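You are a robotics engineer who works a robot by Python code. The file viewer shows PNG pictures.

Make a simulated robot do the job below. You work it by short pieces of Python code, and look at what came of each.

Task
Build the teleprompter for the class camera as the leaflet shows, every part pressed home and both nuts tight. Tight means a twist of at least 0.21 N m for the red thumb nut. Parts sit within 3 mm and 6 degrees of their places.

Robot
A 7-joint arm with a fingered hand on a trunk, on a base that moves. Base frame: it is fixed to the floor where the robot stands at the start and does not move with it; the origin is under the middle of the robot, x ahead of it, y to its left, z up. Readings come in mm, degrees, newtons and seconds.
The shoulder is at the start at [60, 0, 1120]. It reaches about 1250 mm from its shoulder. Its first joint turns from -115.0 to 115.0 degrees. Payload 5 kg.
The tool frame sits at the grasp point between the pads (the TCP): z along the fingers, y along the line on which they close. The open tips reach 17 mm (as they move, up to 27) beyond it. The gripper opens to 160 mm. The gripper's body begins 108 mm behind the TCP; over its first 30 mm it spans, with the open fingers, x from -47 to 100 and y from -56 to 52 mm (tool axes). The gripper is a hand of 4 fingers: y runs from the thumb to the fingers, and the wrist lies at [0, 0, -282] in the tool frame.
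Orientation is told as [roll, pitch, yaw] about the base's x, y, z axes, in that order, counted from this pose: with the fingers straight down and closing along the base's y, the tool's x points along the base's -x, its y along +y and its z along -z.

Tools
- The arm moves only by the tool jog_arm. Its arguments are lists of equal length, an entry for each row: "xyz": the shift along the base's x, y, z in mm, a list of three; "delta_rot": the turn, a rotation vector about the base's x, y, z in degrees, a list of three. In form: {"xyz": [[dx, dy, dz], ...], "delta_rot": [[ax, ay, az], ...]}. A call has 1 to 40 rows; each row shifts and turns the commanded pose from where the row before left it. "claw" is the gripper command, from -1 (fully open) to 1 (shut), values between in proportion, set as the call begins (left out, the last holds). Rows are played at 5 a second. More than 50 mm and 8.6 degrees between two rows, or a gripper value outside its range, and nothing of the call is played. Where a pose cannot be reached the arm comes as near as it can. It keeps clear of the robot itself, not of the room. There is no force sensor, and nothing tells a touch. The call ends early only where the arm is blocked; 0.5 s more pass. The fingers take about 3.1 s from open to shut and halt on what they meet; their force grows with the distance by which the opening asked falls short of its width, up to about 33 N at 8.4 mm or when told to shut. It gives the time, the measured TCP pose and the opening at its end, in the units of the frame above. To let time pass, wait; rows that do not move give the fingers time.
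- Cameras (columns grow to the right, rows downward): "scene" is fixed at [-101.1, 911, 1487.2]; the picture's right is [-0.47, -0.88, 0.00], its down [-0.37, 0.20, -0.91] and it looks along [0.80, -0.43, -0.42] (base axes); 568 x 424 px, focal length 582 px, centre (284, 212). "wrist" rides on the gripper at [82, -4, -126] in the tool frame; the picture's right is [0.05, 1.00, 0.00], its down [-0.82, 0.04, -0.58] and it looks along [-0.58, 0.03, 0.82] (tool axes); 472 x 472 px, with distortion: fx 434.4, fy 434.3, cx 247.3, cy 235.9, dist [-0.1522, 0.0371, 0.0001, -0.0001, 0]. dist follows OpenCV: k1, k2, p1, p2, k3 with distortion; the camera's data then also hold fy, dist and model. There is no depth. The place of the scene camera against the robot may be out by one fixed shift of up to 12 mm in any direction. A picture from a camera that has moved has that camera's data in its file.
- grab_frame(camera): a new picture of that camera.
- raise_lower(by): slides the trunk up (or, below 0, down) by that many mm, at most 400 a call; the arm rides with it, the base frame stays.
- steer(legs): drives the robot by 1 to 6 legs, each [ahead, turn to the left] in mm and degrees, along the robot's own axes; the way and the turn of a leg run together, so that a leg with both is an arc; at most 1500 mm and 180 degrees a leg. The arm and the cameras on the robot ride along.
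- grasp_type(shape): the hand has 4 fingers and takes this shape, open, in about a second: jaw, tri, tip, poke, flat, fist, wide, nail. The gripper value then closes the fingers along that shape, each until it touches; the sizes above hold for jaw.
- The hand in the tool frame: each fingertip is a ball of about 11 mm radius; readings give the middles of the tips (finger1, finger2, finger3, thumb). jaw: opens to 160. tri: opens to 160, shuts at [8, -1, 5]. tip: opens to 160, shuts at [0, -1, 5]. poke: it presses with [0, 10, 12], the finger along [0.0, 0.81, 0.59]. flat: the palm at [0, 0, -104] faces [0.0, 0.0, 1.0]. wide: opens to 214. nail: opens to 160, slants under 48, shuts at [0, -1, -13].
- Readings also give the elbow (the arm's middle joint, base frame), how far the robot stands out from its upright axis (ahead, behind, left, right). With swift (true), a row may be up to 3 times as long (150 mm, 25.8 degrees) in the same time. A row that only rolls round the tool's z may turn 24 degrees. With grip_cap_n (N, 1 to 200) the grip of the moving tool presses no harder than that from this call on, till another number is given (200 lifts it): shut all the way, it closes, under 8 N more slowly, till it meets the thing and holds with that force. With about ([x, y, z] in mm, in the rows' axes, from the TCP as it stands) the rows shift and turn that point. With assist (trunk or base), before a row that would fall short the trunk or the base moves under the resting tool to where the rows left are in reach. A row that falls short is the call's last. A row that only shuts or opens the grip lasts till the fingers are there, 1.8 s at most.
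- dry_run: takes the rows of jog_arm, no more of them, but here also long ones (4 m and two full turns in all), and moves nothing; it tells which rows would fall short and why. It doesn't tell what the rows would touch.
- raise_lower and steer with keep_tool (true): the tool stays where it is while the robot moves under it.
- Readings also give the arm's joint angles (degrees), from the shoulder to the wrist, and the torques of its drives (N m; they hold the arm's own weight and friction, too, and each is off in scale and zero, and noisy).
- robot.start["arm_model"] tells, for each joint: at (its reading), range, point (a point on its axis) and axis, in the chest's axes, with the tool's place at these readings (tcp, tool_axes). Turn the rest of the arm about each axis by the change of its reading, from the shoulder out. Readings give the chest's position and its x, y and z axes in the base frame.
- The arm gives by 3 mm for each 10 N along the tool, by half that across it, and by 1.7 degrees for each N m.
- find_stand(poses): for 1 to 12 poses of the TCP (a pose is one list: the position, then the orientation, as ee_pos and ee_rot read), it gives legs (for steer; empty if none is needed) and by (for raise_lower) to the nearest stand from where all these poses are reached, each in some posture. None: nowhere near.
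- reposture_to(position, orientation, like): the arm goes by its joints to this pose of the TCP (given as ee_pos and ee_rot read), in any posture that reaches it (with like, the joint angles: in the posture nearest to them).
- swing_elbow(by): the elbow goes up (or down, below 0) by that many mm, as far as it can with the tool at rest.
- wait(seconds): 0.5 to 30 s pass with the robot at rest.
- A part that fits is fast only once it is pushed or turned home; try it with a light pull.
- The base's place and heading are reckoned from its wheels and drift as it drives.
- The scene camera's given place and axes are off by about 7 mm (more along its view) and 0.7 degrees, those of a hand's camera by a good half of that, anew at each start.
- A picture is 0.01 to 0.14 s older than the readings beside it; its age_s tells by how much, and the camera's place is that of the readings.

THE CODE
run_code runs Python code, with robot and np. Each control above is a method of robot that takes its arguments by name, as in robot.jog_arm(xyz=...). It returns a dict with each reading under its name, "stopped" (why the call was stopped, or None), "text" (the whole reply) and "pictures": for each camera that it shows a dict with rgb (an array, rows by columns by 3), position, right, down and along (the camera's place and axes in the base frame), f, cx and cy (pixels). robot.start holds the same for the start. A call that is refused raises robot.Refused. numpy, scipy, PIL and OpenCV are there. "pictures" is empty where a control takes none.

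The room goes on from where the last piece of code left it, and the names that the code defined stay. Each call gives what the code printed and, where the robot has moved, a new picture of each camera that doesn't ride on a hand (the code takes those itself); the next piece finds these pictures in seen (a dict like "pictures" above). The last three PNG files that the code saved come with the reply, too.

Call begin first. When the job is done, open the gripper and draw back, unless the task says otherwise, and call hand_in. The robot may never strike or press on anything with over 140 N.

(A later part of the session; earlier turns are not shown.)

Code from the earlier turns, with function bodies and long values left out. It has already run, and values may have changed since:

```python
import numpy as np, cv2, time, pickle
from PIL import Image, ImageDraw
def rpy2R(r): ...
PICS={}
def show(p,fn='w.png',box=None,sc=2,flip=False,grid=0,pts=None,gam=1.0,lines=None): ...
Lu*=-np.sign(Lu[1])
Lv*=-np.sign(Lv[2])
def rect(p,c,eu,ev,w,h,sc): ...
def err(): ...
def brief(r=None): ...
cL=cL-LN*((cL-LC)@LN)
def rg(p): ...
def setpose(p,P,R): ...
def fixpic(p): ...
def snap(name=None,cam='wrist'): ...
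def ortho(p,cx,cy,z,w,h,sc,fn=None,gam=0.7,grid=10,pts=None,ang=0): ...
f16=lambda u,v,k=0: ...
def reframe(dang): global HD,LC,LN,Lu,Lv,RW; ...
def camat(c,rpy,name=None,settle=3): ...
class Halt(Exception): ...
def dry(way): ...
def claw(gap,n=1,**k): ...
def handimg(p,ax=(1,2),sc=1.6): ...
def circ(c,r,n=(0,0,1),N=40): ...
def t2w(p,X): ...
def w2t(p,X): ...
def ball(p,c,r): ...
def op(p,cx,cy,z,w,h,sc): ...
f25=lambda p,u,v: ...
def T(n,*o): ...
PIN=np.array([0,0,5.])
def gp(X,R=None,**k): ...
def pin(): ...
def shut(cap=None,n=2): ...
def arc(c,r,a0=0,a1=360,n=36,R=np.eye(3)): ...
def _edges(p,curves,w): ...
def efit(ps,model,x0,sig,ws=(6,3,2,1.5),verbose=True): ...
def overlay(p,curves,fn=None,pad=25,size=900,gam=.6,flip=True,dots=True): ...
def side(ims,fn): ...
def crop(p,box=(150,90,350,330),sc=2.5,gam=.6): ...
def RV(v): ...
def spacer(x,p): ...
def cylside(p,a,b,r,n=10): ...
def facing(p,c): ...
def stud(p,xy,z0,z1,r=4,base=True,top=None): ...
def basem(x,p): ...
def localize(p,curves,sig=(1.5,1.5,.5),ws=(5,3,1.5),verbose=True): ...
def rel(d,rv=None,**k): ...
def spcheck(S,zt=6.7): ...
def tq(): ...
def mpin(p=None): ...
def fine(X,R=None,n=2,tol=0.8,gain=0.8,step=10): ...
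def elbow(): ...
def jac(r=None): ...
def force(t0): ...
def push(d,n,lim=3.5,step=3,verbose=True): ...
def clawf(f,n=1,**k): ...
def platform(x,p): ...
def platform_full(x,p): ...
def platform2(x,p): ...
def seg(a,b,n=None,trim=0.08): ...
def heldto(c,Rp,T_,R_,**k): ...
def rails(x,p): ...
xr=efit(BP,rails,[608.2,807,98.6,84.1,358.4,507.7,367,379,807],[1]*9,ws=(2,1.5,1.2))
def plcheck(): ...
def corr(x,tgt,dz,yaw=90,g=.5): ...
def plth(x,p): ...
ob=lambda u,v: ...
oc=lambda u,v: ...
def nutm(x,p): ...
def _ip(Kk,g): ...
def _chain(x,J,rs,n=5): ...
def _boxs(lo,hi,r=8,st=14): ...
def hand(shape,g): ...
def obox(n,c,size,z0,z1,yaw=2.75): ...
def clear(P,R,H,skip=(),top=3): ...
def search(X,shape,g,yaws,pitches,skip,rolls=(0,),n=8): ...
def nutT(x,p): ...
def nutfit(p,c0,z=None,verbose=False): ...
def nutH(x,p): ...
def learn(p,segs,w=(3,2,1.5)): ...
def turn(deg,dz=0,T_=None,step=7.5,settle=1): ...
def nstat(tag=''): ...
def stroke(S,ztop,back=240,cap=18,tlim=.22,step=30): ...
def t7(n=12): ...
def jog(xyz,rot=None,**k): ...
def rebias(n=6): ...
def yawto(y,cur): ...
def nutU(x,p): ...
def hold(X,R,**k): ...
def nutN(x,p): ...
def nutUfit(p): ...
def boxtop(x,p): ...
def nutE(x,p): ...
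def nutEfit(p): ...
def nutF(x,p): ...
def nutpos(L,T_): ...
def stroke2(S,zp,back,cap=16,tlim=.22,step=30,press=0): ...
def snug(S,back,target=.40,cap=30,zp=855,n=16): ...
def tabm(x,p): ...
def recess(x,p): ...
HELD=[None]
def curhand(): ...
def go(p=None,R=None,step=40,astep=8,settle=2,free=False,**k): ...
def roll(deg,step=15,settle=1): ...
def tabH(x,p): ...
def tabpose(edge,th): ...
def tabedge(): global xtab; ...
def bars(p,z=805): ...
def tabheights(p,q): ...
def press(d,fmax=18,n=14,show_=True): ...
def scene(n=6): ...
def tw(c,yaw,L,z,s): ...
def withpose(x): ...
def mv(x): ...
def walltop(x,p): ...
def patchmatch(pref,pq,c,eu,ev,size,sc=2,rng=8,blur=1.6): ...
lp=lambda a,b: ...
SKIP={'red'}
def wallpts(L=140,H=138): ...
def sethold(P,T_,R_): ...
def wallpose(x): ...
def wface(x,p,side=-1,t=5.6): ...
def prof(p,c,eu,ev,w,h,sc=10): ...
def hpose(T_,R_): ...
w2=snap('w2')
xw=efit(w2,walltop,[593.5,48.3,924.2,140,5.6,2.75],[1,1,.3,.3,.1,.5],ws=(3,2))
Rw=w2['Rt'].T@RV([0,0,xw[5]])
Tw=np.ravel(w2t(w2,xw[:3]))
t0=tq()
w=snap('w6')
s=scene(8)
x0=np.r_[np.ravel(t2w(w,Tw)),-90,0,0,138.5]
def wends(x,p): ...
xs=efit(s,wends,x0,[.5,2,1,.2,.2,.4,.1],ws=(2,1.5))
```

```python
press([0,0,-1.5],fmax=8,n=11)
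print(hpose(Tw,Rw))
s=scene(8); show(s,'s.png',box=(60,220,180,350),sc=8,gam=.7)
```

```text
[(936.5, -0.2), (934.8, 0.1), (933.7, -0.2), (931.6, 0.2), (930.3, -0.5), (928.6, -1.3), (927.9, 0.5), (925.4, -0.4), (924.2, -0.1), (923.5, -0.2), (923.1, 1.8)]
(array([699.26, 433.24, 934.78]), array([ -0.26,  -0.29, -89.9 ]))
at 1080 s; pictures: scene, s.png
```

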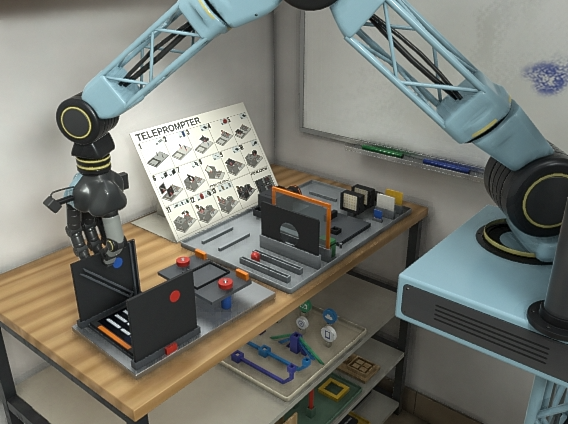

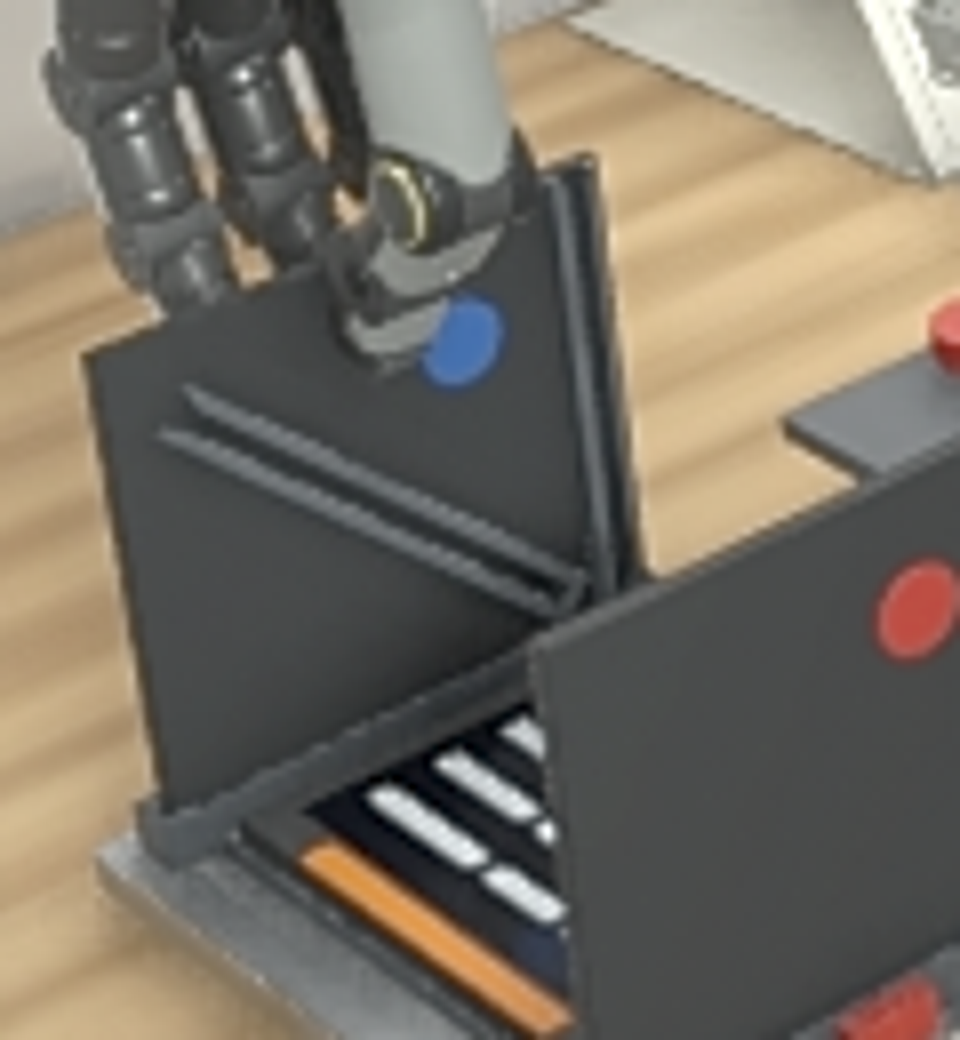

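```python
def home_test(fp=18,fl=4.5,u=(0,0,-1.)):
    u=np.array(u,float); t0=tq()
    n=press(u*1.2,fmax=fp,n=12)
    out=[]
    for i in range(14):
        rel(-u*1.5,free=True,settle=1,step=3); f=-force(t0)[:3]@u; out.append((round(float(mpin()@np.abs(u)),1),round(float(f),1)))
        if f<-fl or i>n+3: break
    print('pull',out); return t0
t0=home_test()
print(err())
```

```text
[(923.1, 2.2), (923.0, 4.7), (922.9, 8.9), (921.7, 12.0), (921.6, 14.4), (921.4, 16.1), (921.3, 18.6)]
pull [(921.4, 16.5), (921.6, 12.8), (921.6, 9.8), (921.7, 7.7), (921.8, 1.8), (922.0, 1.9), (922.2, -4.0), (922.3, -6.8)]
(array([ 0.06,  1.75, -2.73]), array([-0.29,  0.26,  0.3 ]))
at 1087 s; pictures: scene
```

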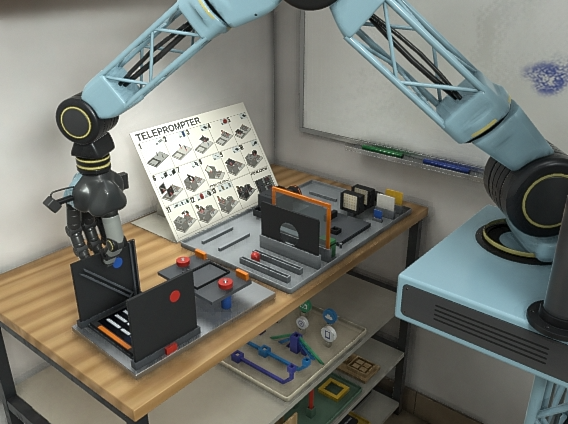

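```python
rel([0,0,-3.5],free=True,settle=1); claw(24,3); HELD[0]=None
rel([0,0,45],free=True)
obox('blue',(699.6-3,433.45),(12,140),795,934.5,yaw=0); SKIP.clear()
gp([608,400,1010],[0,0,-90]); claw(150,6)
ims=[]
for i,(c,rpy) in enumerate([([608,400,1130],[0,0,-90]),([608,500,1130],[0,0,-90]),([608,560,1100],[0,0,-90])]):
    camat(c,rpy,'H%d'%i); ims.append(crop(PICS['H%d'%i],(0,0,472,472),1.4,.6))
side(ims,'w.png'); print(brief())
```

```text
t 1098.3 pos [609.21 482.97 975.  ] rpy [  0.   -0.2 -89.5] gap 150.6 err [ 0.07  0.08 -1.48] [-0.2 -0.   0.5] 
None
at 1098 s; pictures: scene, w.png
```

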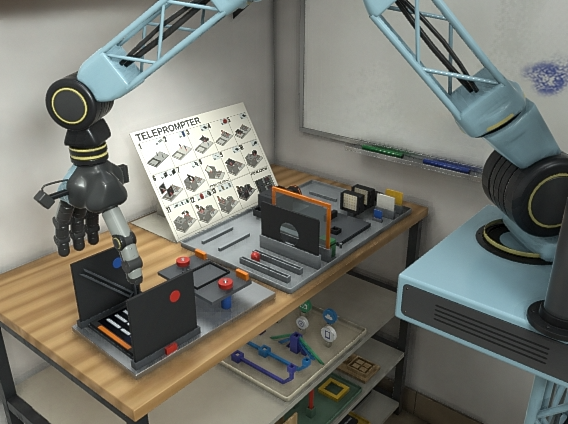

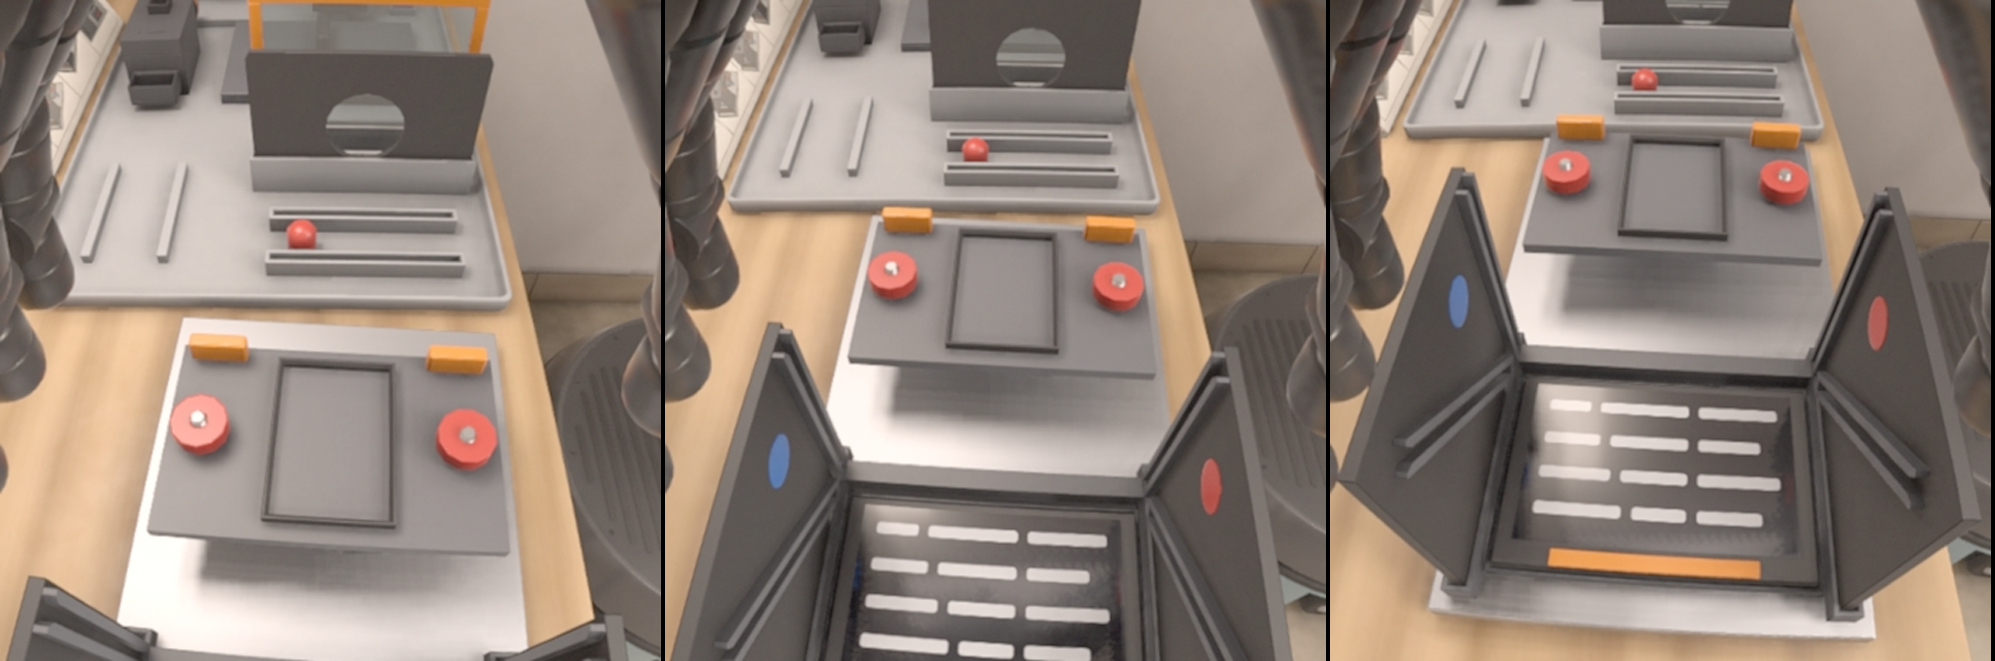

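```python
print([ (k,PICS[k]['position'].round()) for k in PICS if k.startswith('LF')])
print([n for n in ['pl','cL','Lu','Lv','LN'] if n in globals()], cL,Lu,Lv)
side([crop(PICS[k],(0,0,472,472),2,.9) for k in ['LF0_40','LF0_-35']],'w.png')
w=PICS['H0']
im=rect(w,[594.3,10.3,850],-RV([0,0,2.75])@np.array([1.,0,0]),np.array([0,0,-1.]),200,150,5); Image.fromarray((255*(im/255.)**.55).astype(np.uint8)).save('w2.png')
```

```text
[('LF0_40', array([ 789.,   77., 1064.])), ('LF0_-35', array([ 796.,    3., 1064.])), ('LF0_-115', array([ 801.,  -78., 1065.])), ('LF0_-195', array([ 806., -157., 1066.])), ('LF0_-270', array([ 813., -231., 1066.])), ('LF1_-270', array([ 761., -236.,  977.])), ('LF1_-195', array([ 755., -159.,  978.])), ('LF1_-115', array([749., -78., 978.])), ('LF1_-35', array([743.,   0., 977.])), ('LF1_40', array([736.,  76., 977.]))]
['pl', 'cL', 'Lu', 'Lv', 'LN'] [ 935.46 -114.99  902.73] [ 0.07 -1.    0.  ] [-0.51 -0.04 -0.86]
at 1098 s; pictures: w.png, w2.png
```

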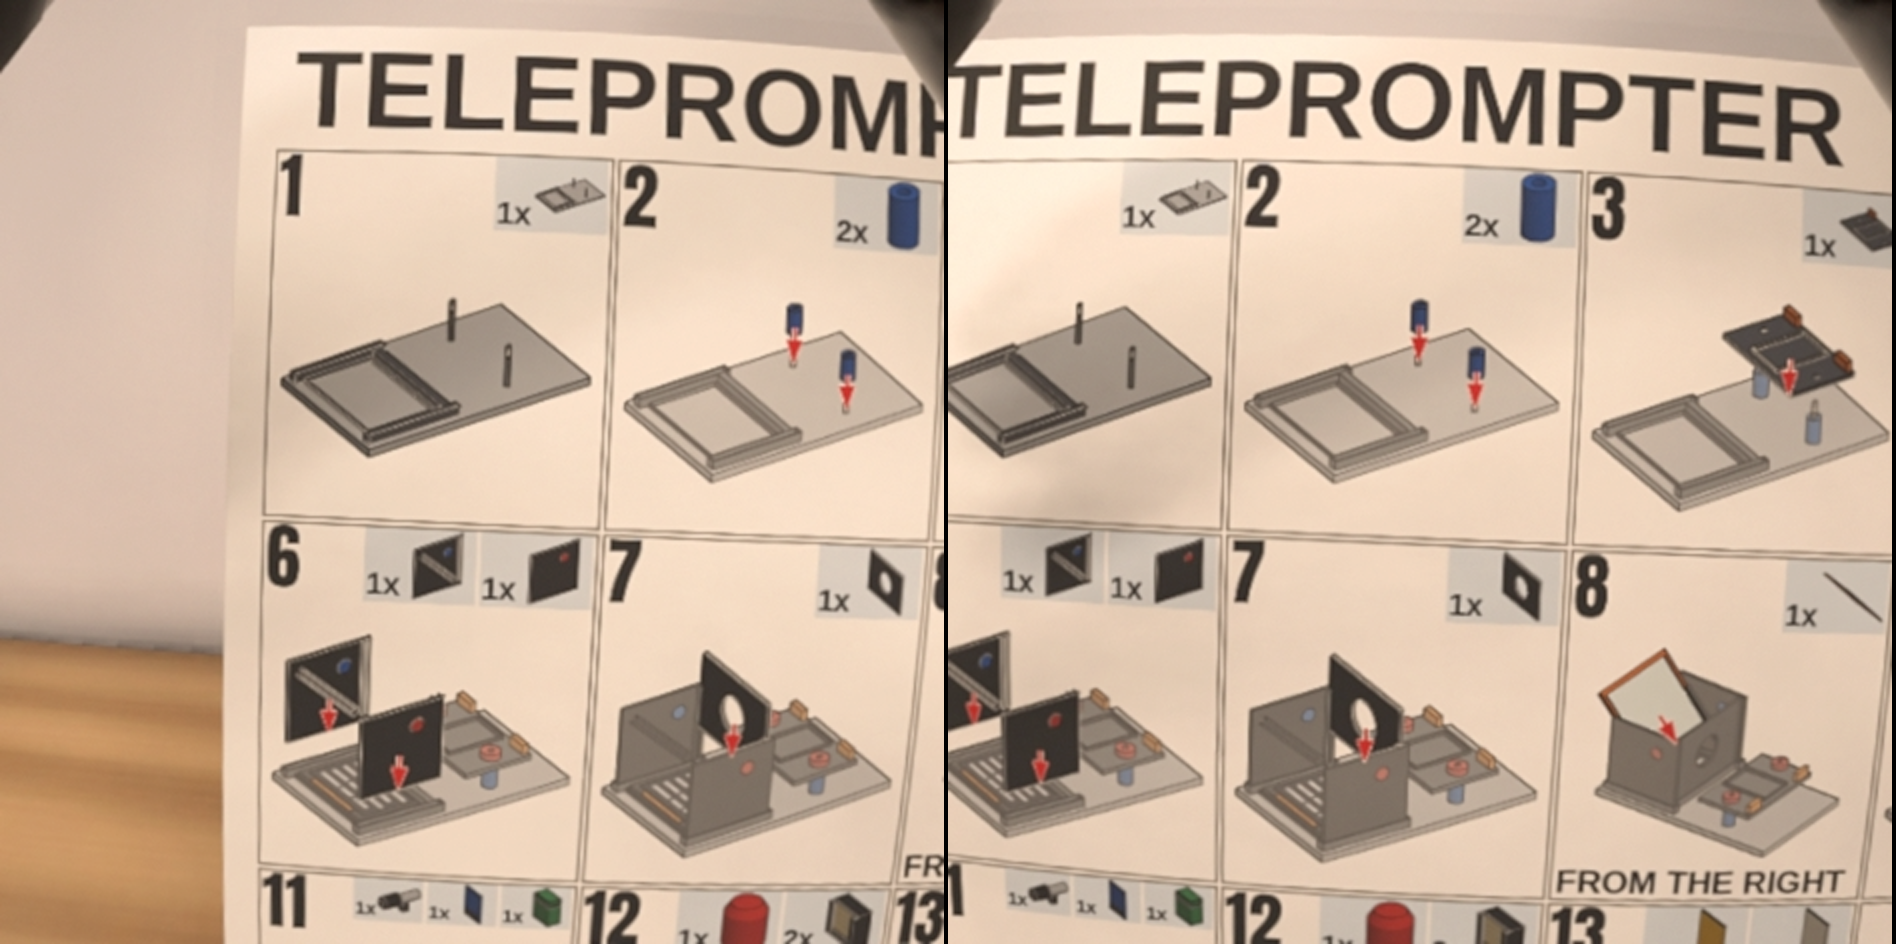

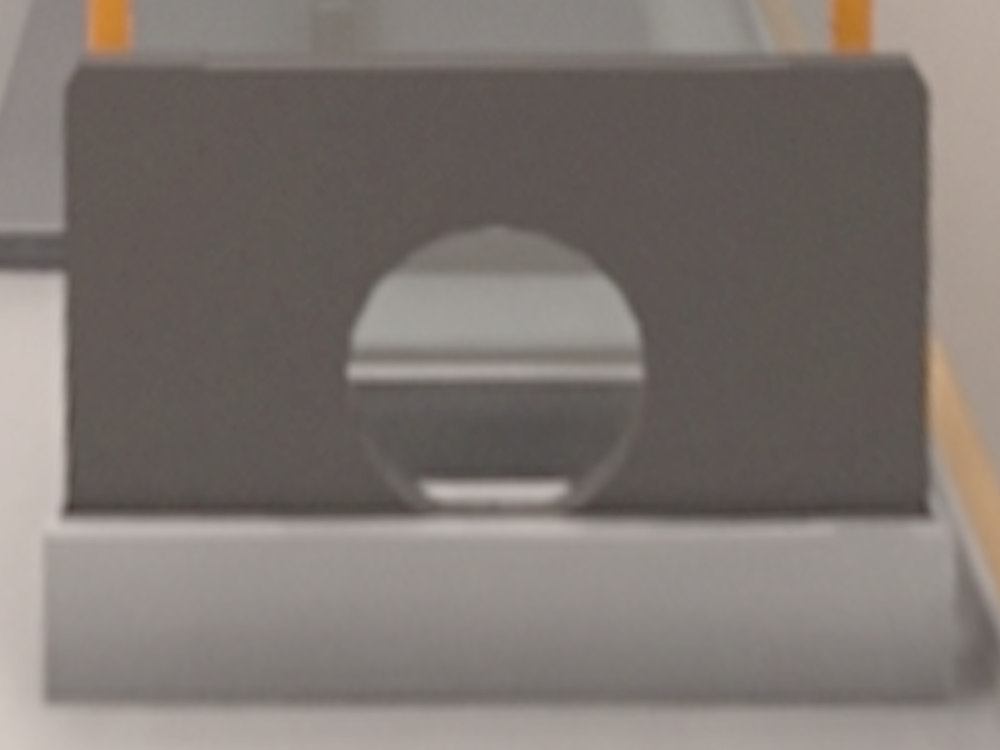

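```python
def facepic(p,x,sc=6,cy=433.45,cz=868,w=160,h=150,gam=.55,grid=10):
    im=rect(p,[x,cy,cz],np.array([0,-1.,0]),np.array([0,0,-1.]),w,h,sc); I=Image.fromarray((255*(im/255.)**gam).astype(np.uint8)); d=ImageDraw.Draw(I)
    for y in np.arange(np.ceil((cy-w/2)/grid)*grid,cy+w/2,grid):
        u=(cy-y)*sc+w*sc/2; d.line([u,0,u,7],fill=(255,255,0)); d.text((u-8,8),str(int(y)),fill=(255,255,0))
    for z in np.arange(np.ceil((cz-h/2)/grid)*grid,cz+h/2,grid):
        v=(cz-z)*sc+h*sc/2; d.line([0,v,7,v],fill=(255,255,0)); d.text((9,v-5),str(int(z)),fill=(255,255,0))
    return np.array(I)
# views facing each wall
gp([608,440,1010],[0,0,-90])
gp([608,440,1010],[0,0,0]); camat([520,433,1085],[0,0,0],'H3')
gp([608,440,1010],[0,0,-90]); gp([608,440,1010],[0,0,-180]); camat([697,433,1085],[0,0,-180],'H4')
side([facepic(PICS['H3'],690.6),facepic(PICS['H4'],526.15)],'w.png')
side([crop(PICS[k],(0,0,472,472),2,.6) for k in ['H3','H4']],'w2.png'); print(brief())
```

```text
t 1110.5 pos [620.71 433.12 959.7 ] rpy [  -0.2   -0.3 -179.7] gap 150.6 err [ 0.82  1.26 -1.78] [0.2 0.3 0.3] 
None
at 1111 s; pictures: scene, w.png, w2.png
```

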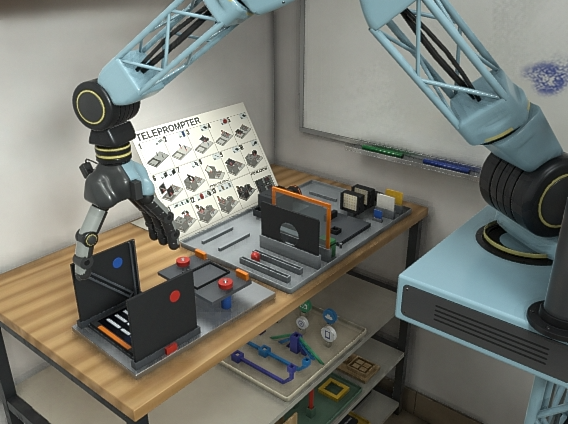

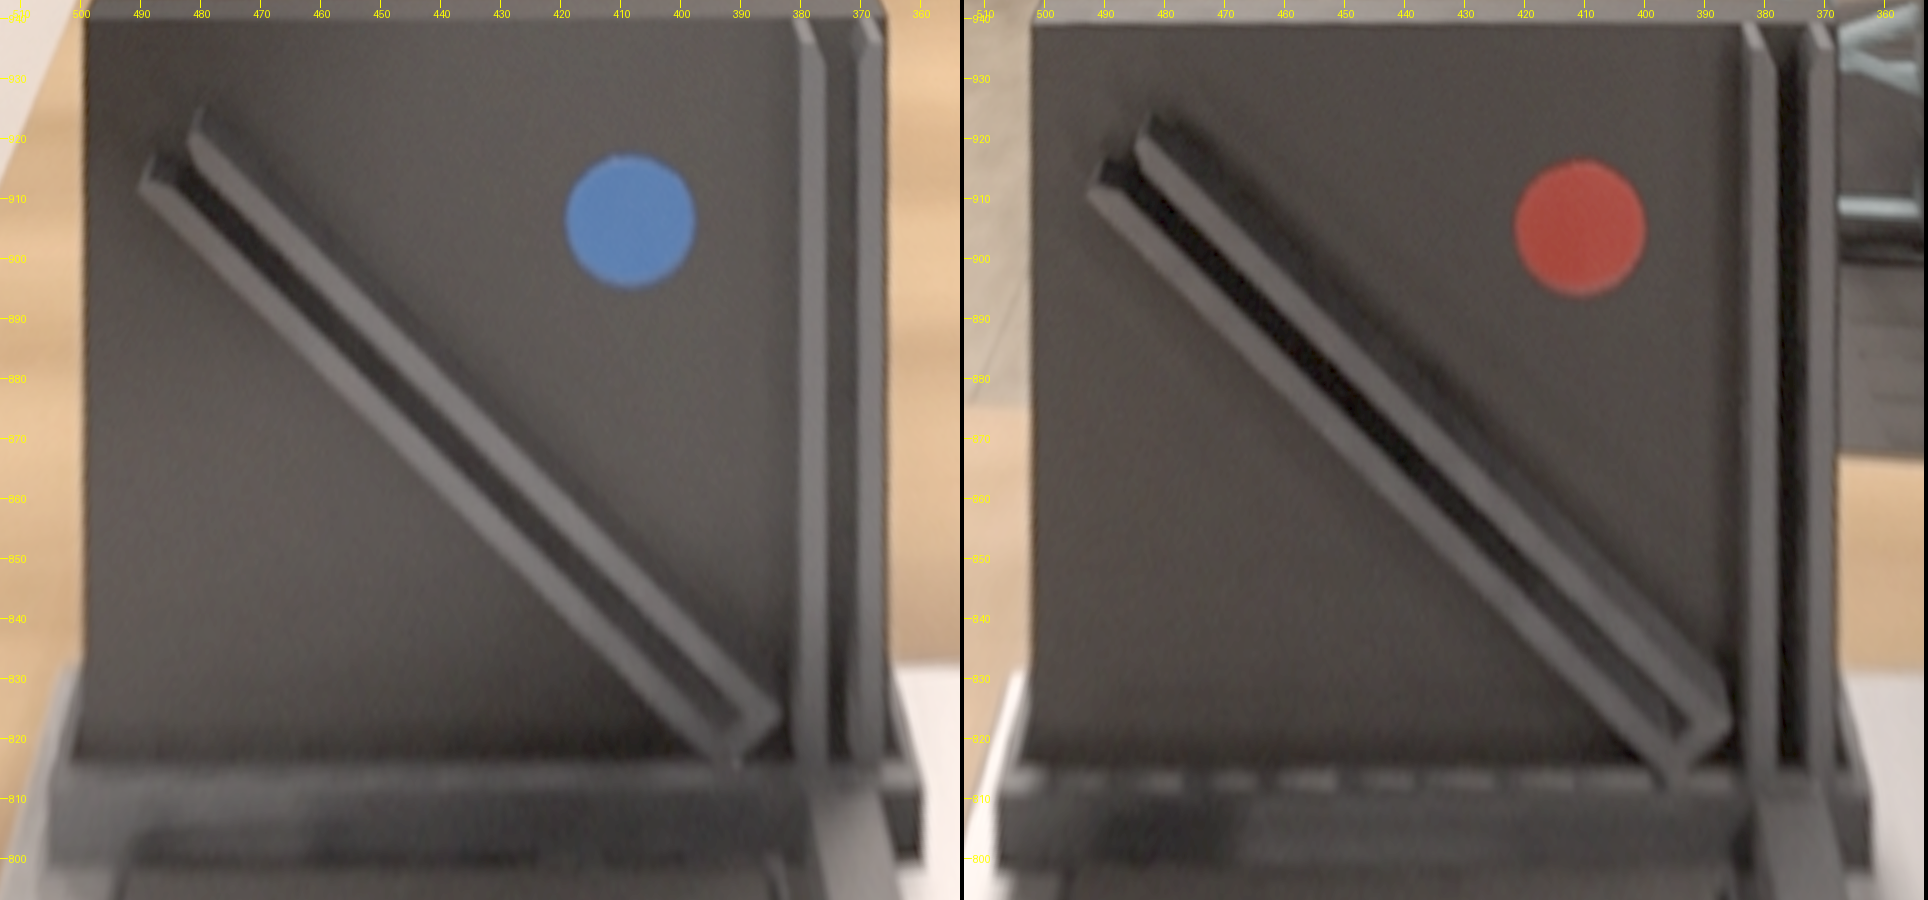

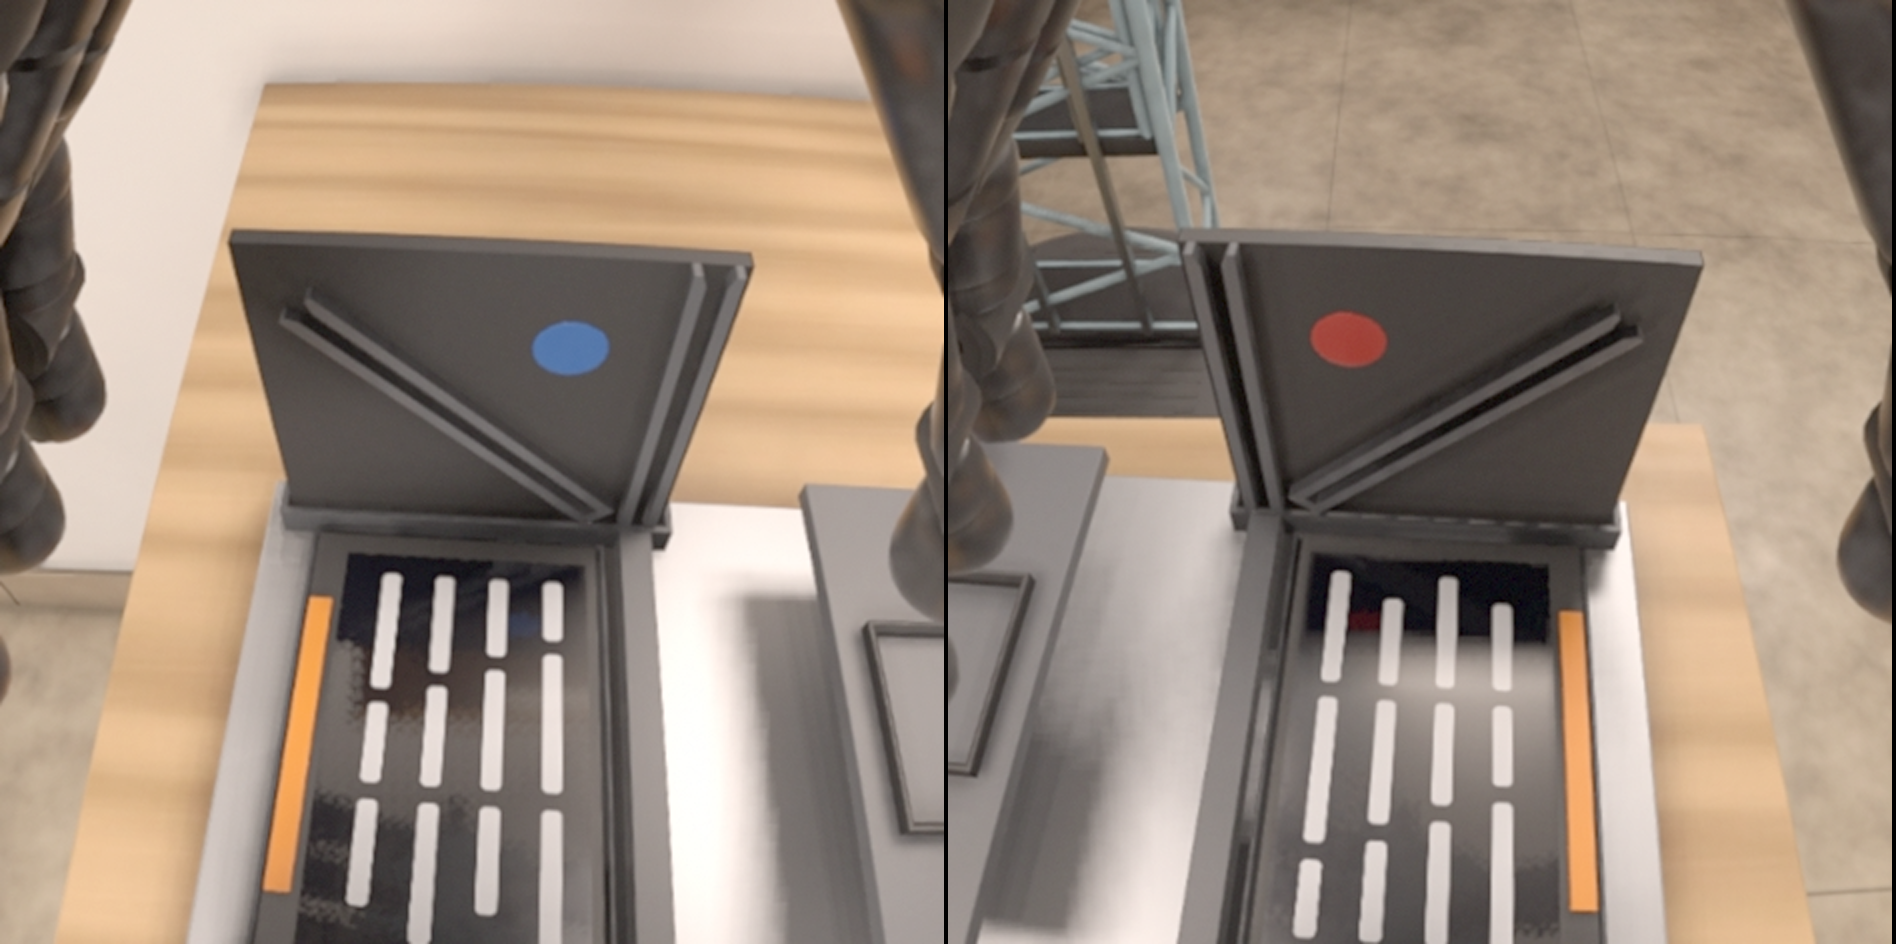

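```python
def wallface(xf,sgn):
    A=lambda y,z:np.array([xf,y,z])
    return [seg(A(503.45,934.4),A(503.45,812),20),seg(A(503.45,934.4)+[sgn*5.8,0,0],A(363.45,934.4)+[sgn*5.8,0,0],20),seg(A(363.45,925),A(363.45,830),14),seg(A(503.45,934.4),A(390,934.4),14)]
def chan(x,p):
    xf=p['xf']; y0,z0,ang,wi,wo,yv,vi,vo=x; u=np.array([0,np.cos(np.radians(ang)),np.sin(np.radians(ang))]); n=np.array([0,-u[2],u[1]]); c=np.array([xf,y0,z0])
    L=lambda o:seg(c-u*55+n*o,c+u*55+n*o,20)
    V=lambda o:seg([xf,yv+o,830],[xf,yv+o,920],16)
    return [L(-wo/2),L(wi/2),V(vo/2),V(vi/2)]
res=[]
for k,xf,sg in (('H3',696.65,1),('H4',520.05,-1)):
    p=PICS[k]; r=localize(p,wallface(xf,sg)); print(type(r), p['position'])
    if isinstance(r,dict): p=r; PICS[k+'L']=p
    p['xf']=xf-6*sg; res.append(p)
side([facepic(res[0],res[0]['xf']),facepic(res[1],res[1]['xf'])],'w.png')
```

```text
fit [-0.88  0.89  0.24] med|res| 0.08 px, n 68/68
<class 'numpy.ndarray'> [ 519.55  433.74 1084.72]
fit [ 0.12 -1.6   0.2 ] med|res| 0.07 px, n 68/68
<class 'numpy.ndarray'> [ 697.68  432.23 1083.32]
at 1111 s; pictures: w.png
```

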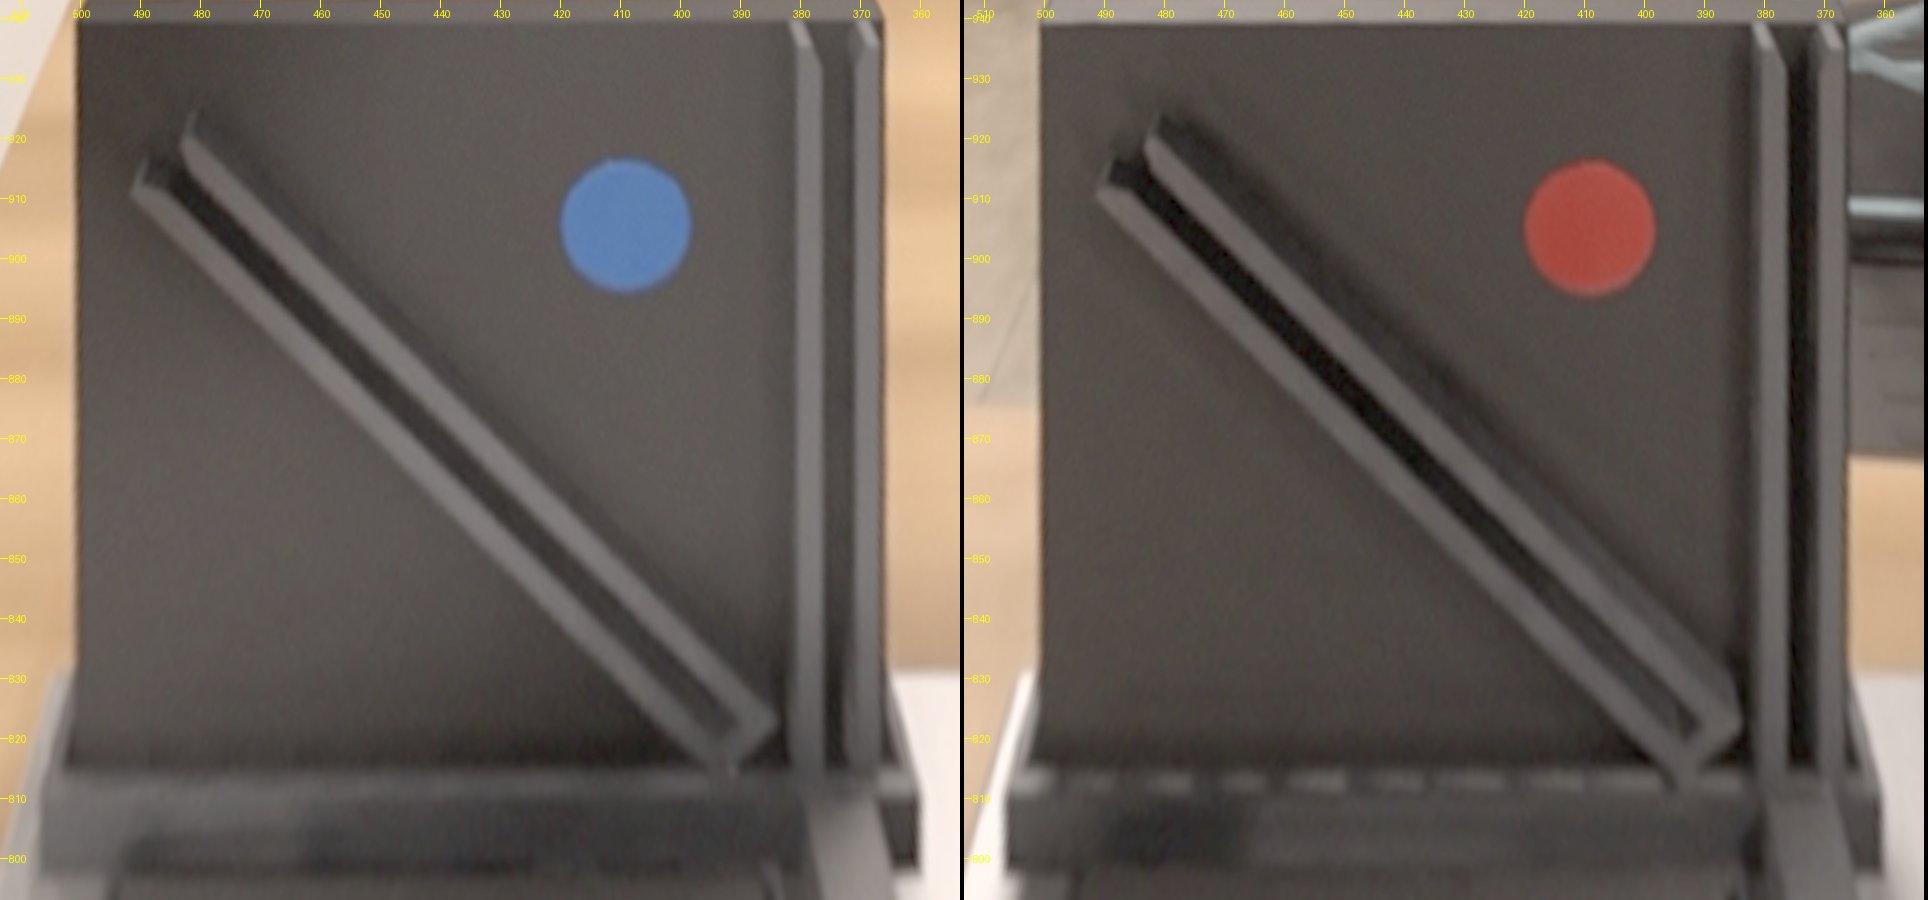

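```python
for p in res:
    xc=efit(p,chan,[437.4,866.7,44.5,6,14,373.5,6,14],[1,1,1,.5,.5,1,.5,.5],ws=(2.5,2,1.5))
overlay(res[0],chan(xc,res[0]),'w.png',size=1000)
# profiles across the diagonal
for p in res:
    for t in (-40,0,40):
        a=np.radians(44.5); u=np.array([0,np.cos(a),np.sin(a)]); n=np.array([0,-u[2],u[1]])
        xx,pr=prof(p,np.array([p['xf'],437.4,866.7])+u*t,n,u,28,20,sc=2); print(t,pr.round().astype(int).tolist())
print(xx)
```

```text
fit [437.64 866.46  44.84   5.72  13.8  373.58   5.85  14.16] med|res| 0.05 px, n 72/72
fit [437.86 866.24  44.9    5.72  13.84 373.55   5.77  14.24] med|res| 0.05 px, n 72/72
-40 [18, 18, 18, 19, 19, 18, 18, 18, 18, 18, 19, 21, 28, 38, 46, 52, 54, 54, 53, 52, 49, 43, 34, 26, 21, 19, 19, 19, 19, 18, 18, 21, 30, 42, 52, 57, 59, 59, 59, 58, 54, 46, 36, 28, 24, 23, 23, 23, 23, 24, 26, 27, 28, 28, 28, 29]
0 [37, 37, 36, 36, 36, 36, 36, 36, 36, 35, 35, 35, 38, 46, 56, 64, 68, 69, 69, 70, 69, 63, 52, 36, 23, 18, 17, 18, 18, 17, 18, 22, 31, 44, 57, 66, 69, 69, 69, 69, 67, 60, 47, 35, 28, 26, 26, 26, 25, 26, 28, 30, 31, 32, 32, 32]
40 [34, 33, 33, 33, 32, 32, 32, 31, 31, 31, 30, 30, 30, 35, 44, 53, 58, 59, 59, 59, 60, 58, 50, 35, 21, 12, 11, 11, 12, 11, 11, 13, 20, 31, 46, 57, 62, 63, 62, 63, 63, 59, 50, 36, 27, 24, 24, 23, 23, 23, 24, 25, 27, 28, 28, 29]
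-40 [18, 18, 18, 18, 18, 18, 17, 17, 16, 16, 17, 22, 29, 37, 42, 44, 45, 45, 45, 44, 39, 31, 24, 18, 17, 17, 17, 17, 16, 15, 15, 20, 30, 38, 44, 46, 46, 46, 46, 44, 40, 34, 30, 27, 27, 27, 28, 27, 26, 22, 18, 16, 16, 17, 18, 19]
0 [24, 23, 23, 23, 23, 23, 22, 22, 21, 21, 21, 22, 27, 34, 41, 44, 45, 44, 44, 44, 42, 35, 24, 13, 6, 4, 4, 5, 5, 4, 5, 10, 21, 34, 42, 45, 46, 45, 46, 45, 41, 33, 24, 17, 15, 16, 16, 16, 15, 14, 13, 11, 11, 12, 13, 14]
40 [27, 26, 25, 25, 25, 25, 24, 24, 23, 23, 22, 22, 24, 30, 39, 45, 47, 47, 47, 47, 46, 43, 34, 21, 9, 4, 3, 4, 4, 4, 3, 4, 12, 26, 39, 47, 48, 47, 47, 47, 46, 40, 30, 19, 14, 12, 12, 12, 12, 12, 11, 11, 11, 12, 13, 14]
[-14.  -13.5 -13.  -12.5 -12.  -11.5 -11.  -10.5 -10.   -9.5  -9.   -8.5  -8.   -7.5  -7.   -6.5  -6.   -5.5  -5.   -4.5  -4.   -3.5  -3.   -2.5  -2.   -1.5
  -1.   -0.5   0.    0.5   1.    1.5   2.    2.5   3.    3.5   4.    4.5   5.    5.5   6.    6.5   7.    7.5   8.    8.5   9.    9.5  10.   10.5  11.   11.5
  12.   12.5  13.   13.5]
at 1111 s; pictures: w.png
```

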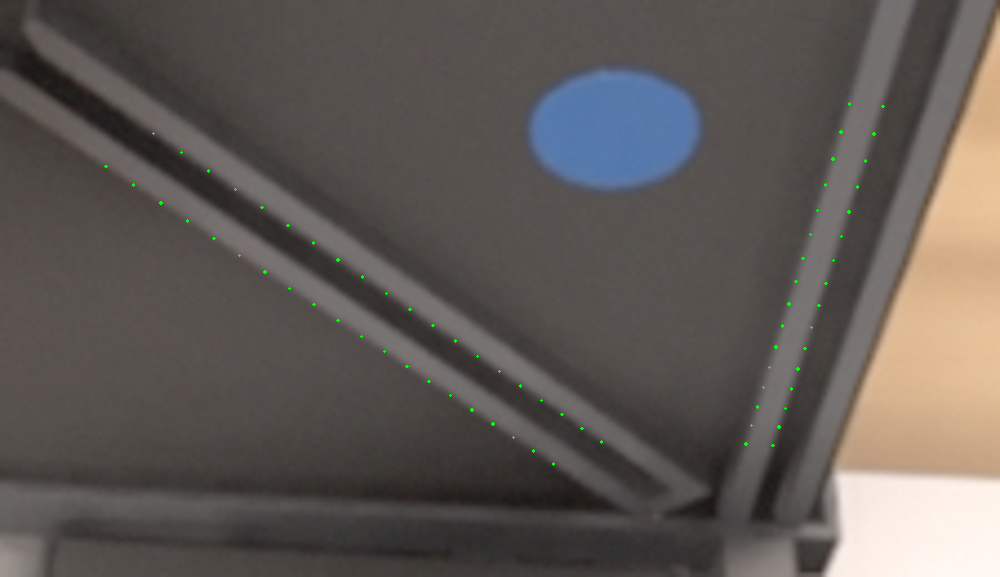

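```python
CHY=373.65; DIAG=np.array([608.35,437.7,866.35])
for yaw in (2.75,-177.25):
  for zp in (901,904):
    for lean in (4,-5,-10,-15,-20,-25,-30):
        r=lean if yaw>0 else -lean+8
        R=rpy2R([r,0,yaw]); X=np.array([594.3,7.3+2,zp])
        print(yaw,zp,r,[(c[0],c[1],c[2]) for c in clear(X-R@PIN,R,hand('jaw',12),{'back'},1)])
```

```text
2.75 901 4 [(np.float64(-11.2), 'glass', 'thumb')]
2.75 901 -5 [(np.float64(-5.8), 'glass', 'thumb')]
2.75 901 -10 [(np.float64(-1.9), 'glass', 'thumb')]
2.75 901 -15 [(np.float64(2.2), 'glass', 'thumb')]
2.75 901 -20 [(np.float64(6.3), 'glass', 'thumb')]
2.75 901 -25 [(np.float64(9.6), 'glass', 'thumb')]
2.75 901 -30 [(np.float64(12.7), 'glass', 'thumb')]
2.75 904 4 [(np.float64(-10.9), 'glass', 'thumb')]
2.75 904 -5 [(np.float64(-4.4), 'glass', 'thumb')]
2.75 904 -10 [(np.float64(-0.3), 'glass', 'thumb')]
2.75 904 -15 [(np.float64(3.8), 'glass', 'thumb')]
2.75 904 -20 [(np.float64(6.9), 'glass', 'thumb')]
2.75 904 -25 [(np.float64(10.1), 'glass', 'thumb')]
2.75 904 -30 [(np.float64(12.9), 'glass', 'thumb')]
-177.25 901 4 [(np.float64(-8.3), 'glass', 'f3')]
-177.25 901 13 [(np.float64(-2.9), 'glass', 'f3')]
-177.25 901 18 [(np.float64(-0.4), 'glass', 'f3')]
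-177.25 901 23 [(np.float64(2.4), 'glass', 'f3')]
-177.25 901 28 [(np.float64(5.6), 'glass', 'f3')]
-177.25 901 33 [(np.float64(9.2), 'glass', 'f3')]
-177.25 901 38 [(np.float64(12.8), 'glass', 'f3')]
-177.25 904 4 [(np.float64(-8.0), 'glass', 'f3')]
-177.25 904 13 [(np.float64(-2.9), 'glass', 'f3')]
-177.25 904 18 [(np.float64(-0.2), 'glass', 'f3')]
-177.25 904 23 [(np.float64(3.0), 'glass', 'f3')]
-177.25 904 28 [(np.float64(6.6), 'glass', 'f3')]
-177.25 904 33 [(np.float64(10.2), 'glass', 'f3')]
-177.25 904 38 [(np.float64(13.3), 'glass', 'f3')]
at 1111 s; pictures: none, as the robot has not moved
```

```python
gp([608,400,1030],[0,0,-120],settle=0); gp([600,200,1030],[0,0,-45],settle=0); gp([600,0,1010],[0,0,2.75])
camat([500,2,1085],[0,0,2.75],'J0'); camat([500,-42,1085],[0,0,2.75],'J1')
side([crop(PICS[k],(100,0,372,472),2.2,.6) for k in ['J0','J1']],'w2.png'); print(brief())
```

```text
t 1118.9 pos [576.79 -37.52 961.6 ] rpy [-0.2 -0.2  3.1] gap 150.6 err [-0.18 -0.36  0.12] [-0.19 -0.21  0.35] 
None
at 1119 s; pictures: scene, w2.png
```

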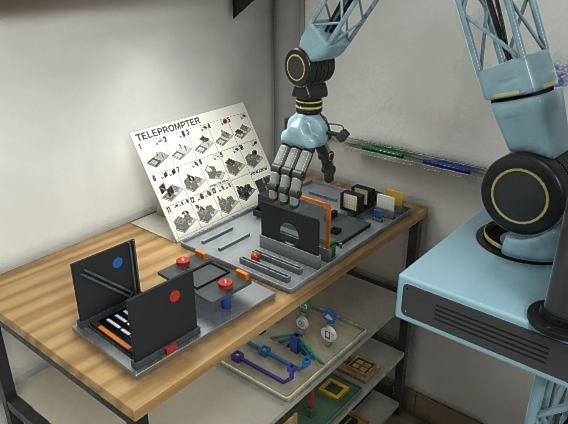

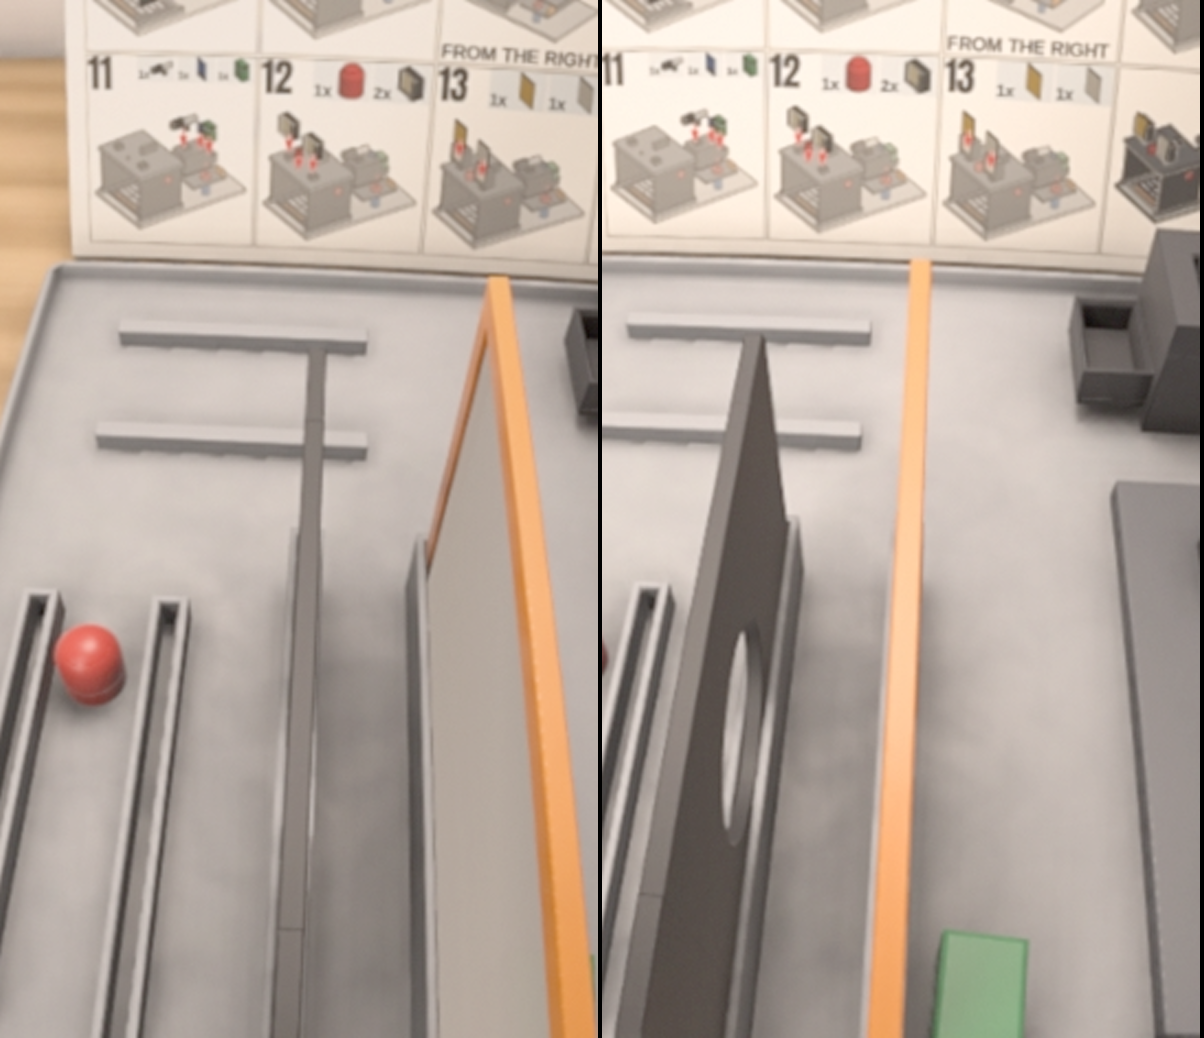

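```python
J0,J1=PICS['J0'],PICS['J1']
def longedges(x,p):
    cx,cy,z,L,t,yaw=x; R=RV([0,0,yaw]); W=lambda a,b:np.array([cx,cy,z])+R@np.array([a*L/2,b*t/2,0])
    return [seg(W(-.8,-1),W(.9,-1),24),seg(W(.9,1),W(-.8,1),24)]
xb=efit([J0],longedges,[594.3,7.3,911.4,166,5.0,2.75],[.1,2,.1,.1,1,.5],ws=(5,3,2))
xb1=efit([J0,J1],longedges,xb,[.1,2,1,.1,1,.5],ws=(3,2))
xg=efit([J1],walltop,[597.5,-36.3,931.3,174,5,2.75],[2,2,.1,.1,1,.5],ws=(5,3,2))
xg1=efit([J0,J1],walltop,xg,[2,2,1,.1,1,.5],ws=(3,2))
side([overlay(J0,longedges(xb1,J0)+walltop(xg1,J0),None),overlay(J1,longedges(xb1,J1)+walltop(xg1,J1),None)][:1],'w.png')
ex=RV([0,0,2.75])@np.array([1.,0,0])
ims=[]
for k in ['H0','T250','T60']:
    w=PICS[k]; print(w['position'])
w=PICS['H0']
im=rect(w,[597.5,-34,900],-ex,np.array([0,0,-1.]),200,80,5); Image.fromarray((255*(im/255.)**.55).astype(np.uint8)).save('w2.png')
```

```text
fit [594.3    5.96 911.4  166.     5.1    2.7 ] med|res| 0.32 px, n 48/48
fit [594.3    6.1  908.64 166.     4.72   2.71] med|res| 0.19 px, n 96/96
fit [600.77 -36.63 931.3  174.     5.83   2.45] med|res| 0.31 px, n 53/58
fit [597.79 -37.03 933.6  174.     4.95   2.69] med|res| 0.20 px, n 100/116
[ 607.76  399.89 1130.01]
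[ 612.88  280.23 1146.58]
[ 620.4    91.91 1145.09]
at 1119 s; pictures: w.png, w2.png
```

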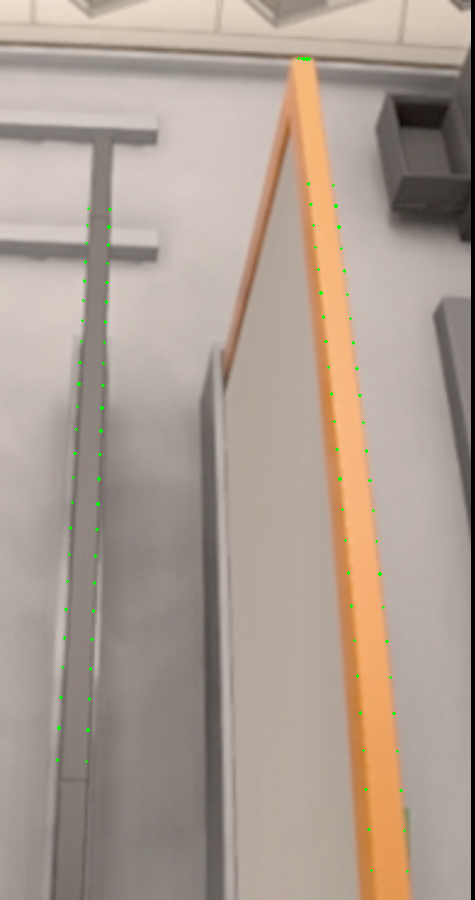

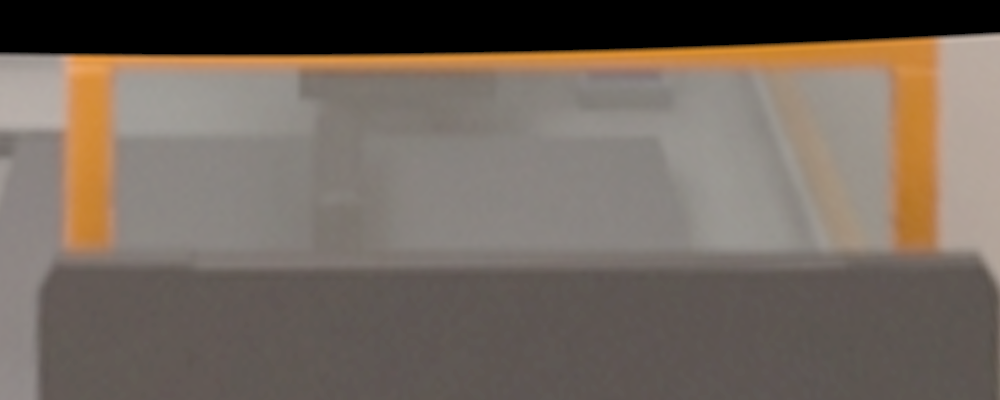

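```python
obox('back',(594.3,6.0),(172.4,5),785,911); obox('glass',(597.6,-36.8),(174,5.2),785,933)
SKIP.clear(); SKIP.add('back')
gp([594.3,15,985],[0,0,2.75]); claw(16,8)
Rb=rpy2R([-17,0,2.5]); G=np.array([594.3,7.8,900.5])
print(clear(G-Rb@PIN,Rb,hand('jaw',15),{'back'},2))
for dz,r in ((0,-17),(6,-14),(12,-9),(18,-3),(24,4)):
    R=rpy2R([r,0,2.5]); print(dz,r,clear(np.array([594.3,6,900.5+dz])-R@PIN,R,hand('jaw',1),{'back'},1))
gp(G+[0,0,30],Rb); print(brief(),mpin())
w=snap('w1'); show(w,'w.png',sc=2,flip=True,gam=.7)
xw=efit(w,longedges,[594.3,6,911,166,5,2.7],[.1,2,.1,.1,.2,.5],ws=(4,3,2))
```

```text
[(np.float64(1.8), 'glass', 'thumb'), (np.float64(78.4), 'glassH', 'thumb')]
0 -17 [(np.float64(5.6), 'glass', 'thumb')]
6 -14 [(np.float64(5.5), 'glass', 'thumb')]
12 -9 [(np.float64(5.3), 'glass', 'thumb')]
18 -3 [(np.float64(4.7), 'glass', 'thumb')]
24 4 [(np.float64(4.2), 'glass', 'thumb')]
t 1125.7 pos [594.93  10.69 935.  ] rpy [-17.2  -0.2   2.8] gap 16.7 err [ 0.69  1.43 -0.28] [-0.19 -0.21  0.3 ] 
None [594.63   9.22 930.52]
fit [594.3    6.   911.   166.     4.29   2.62] med|res| 0.20 px, n 48/48
at 1126 s; pictures: scene, w.png
```

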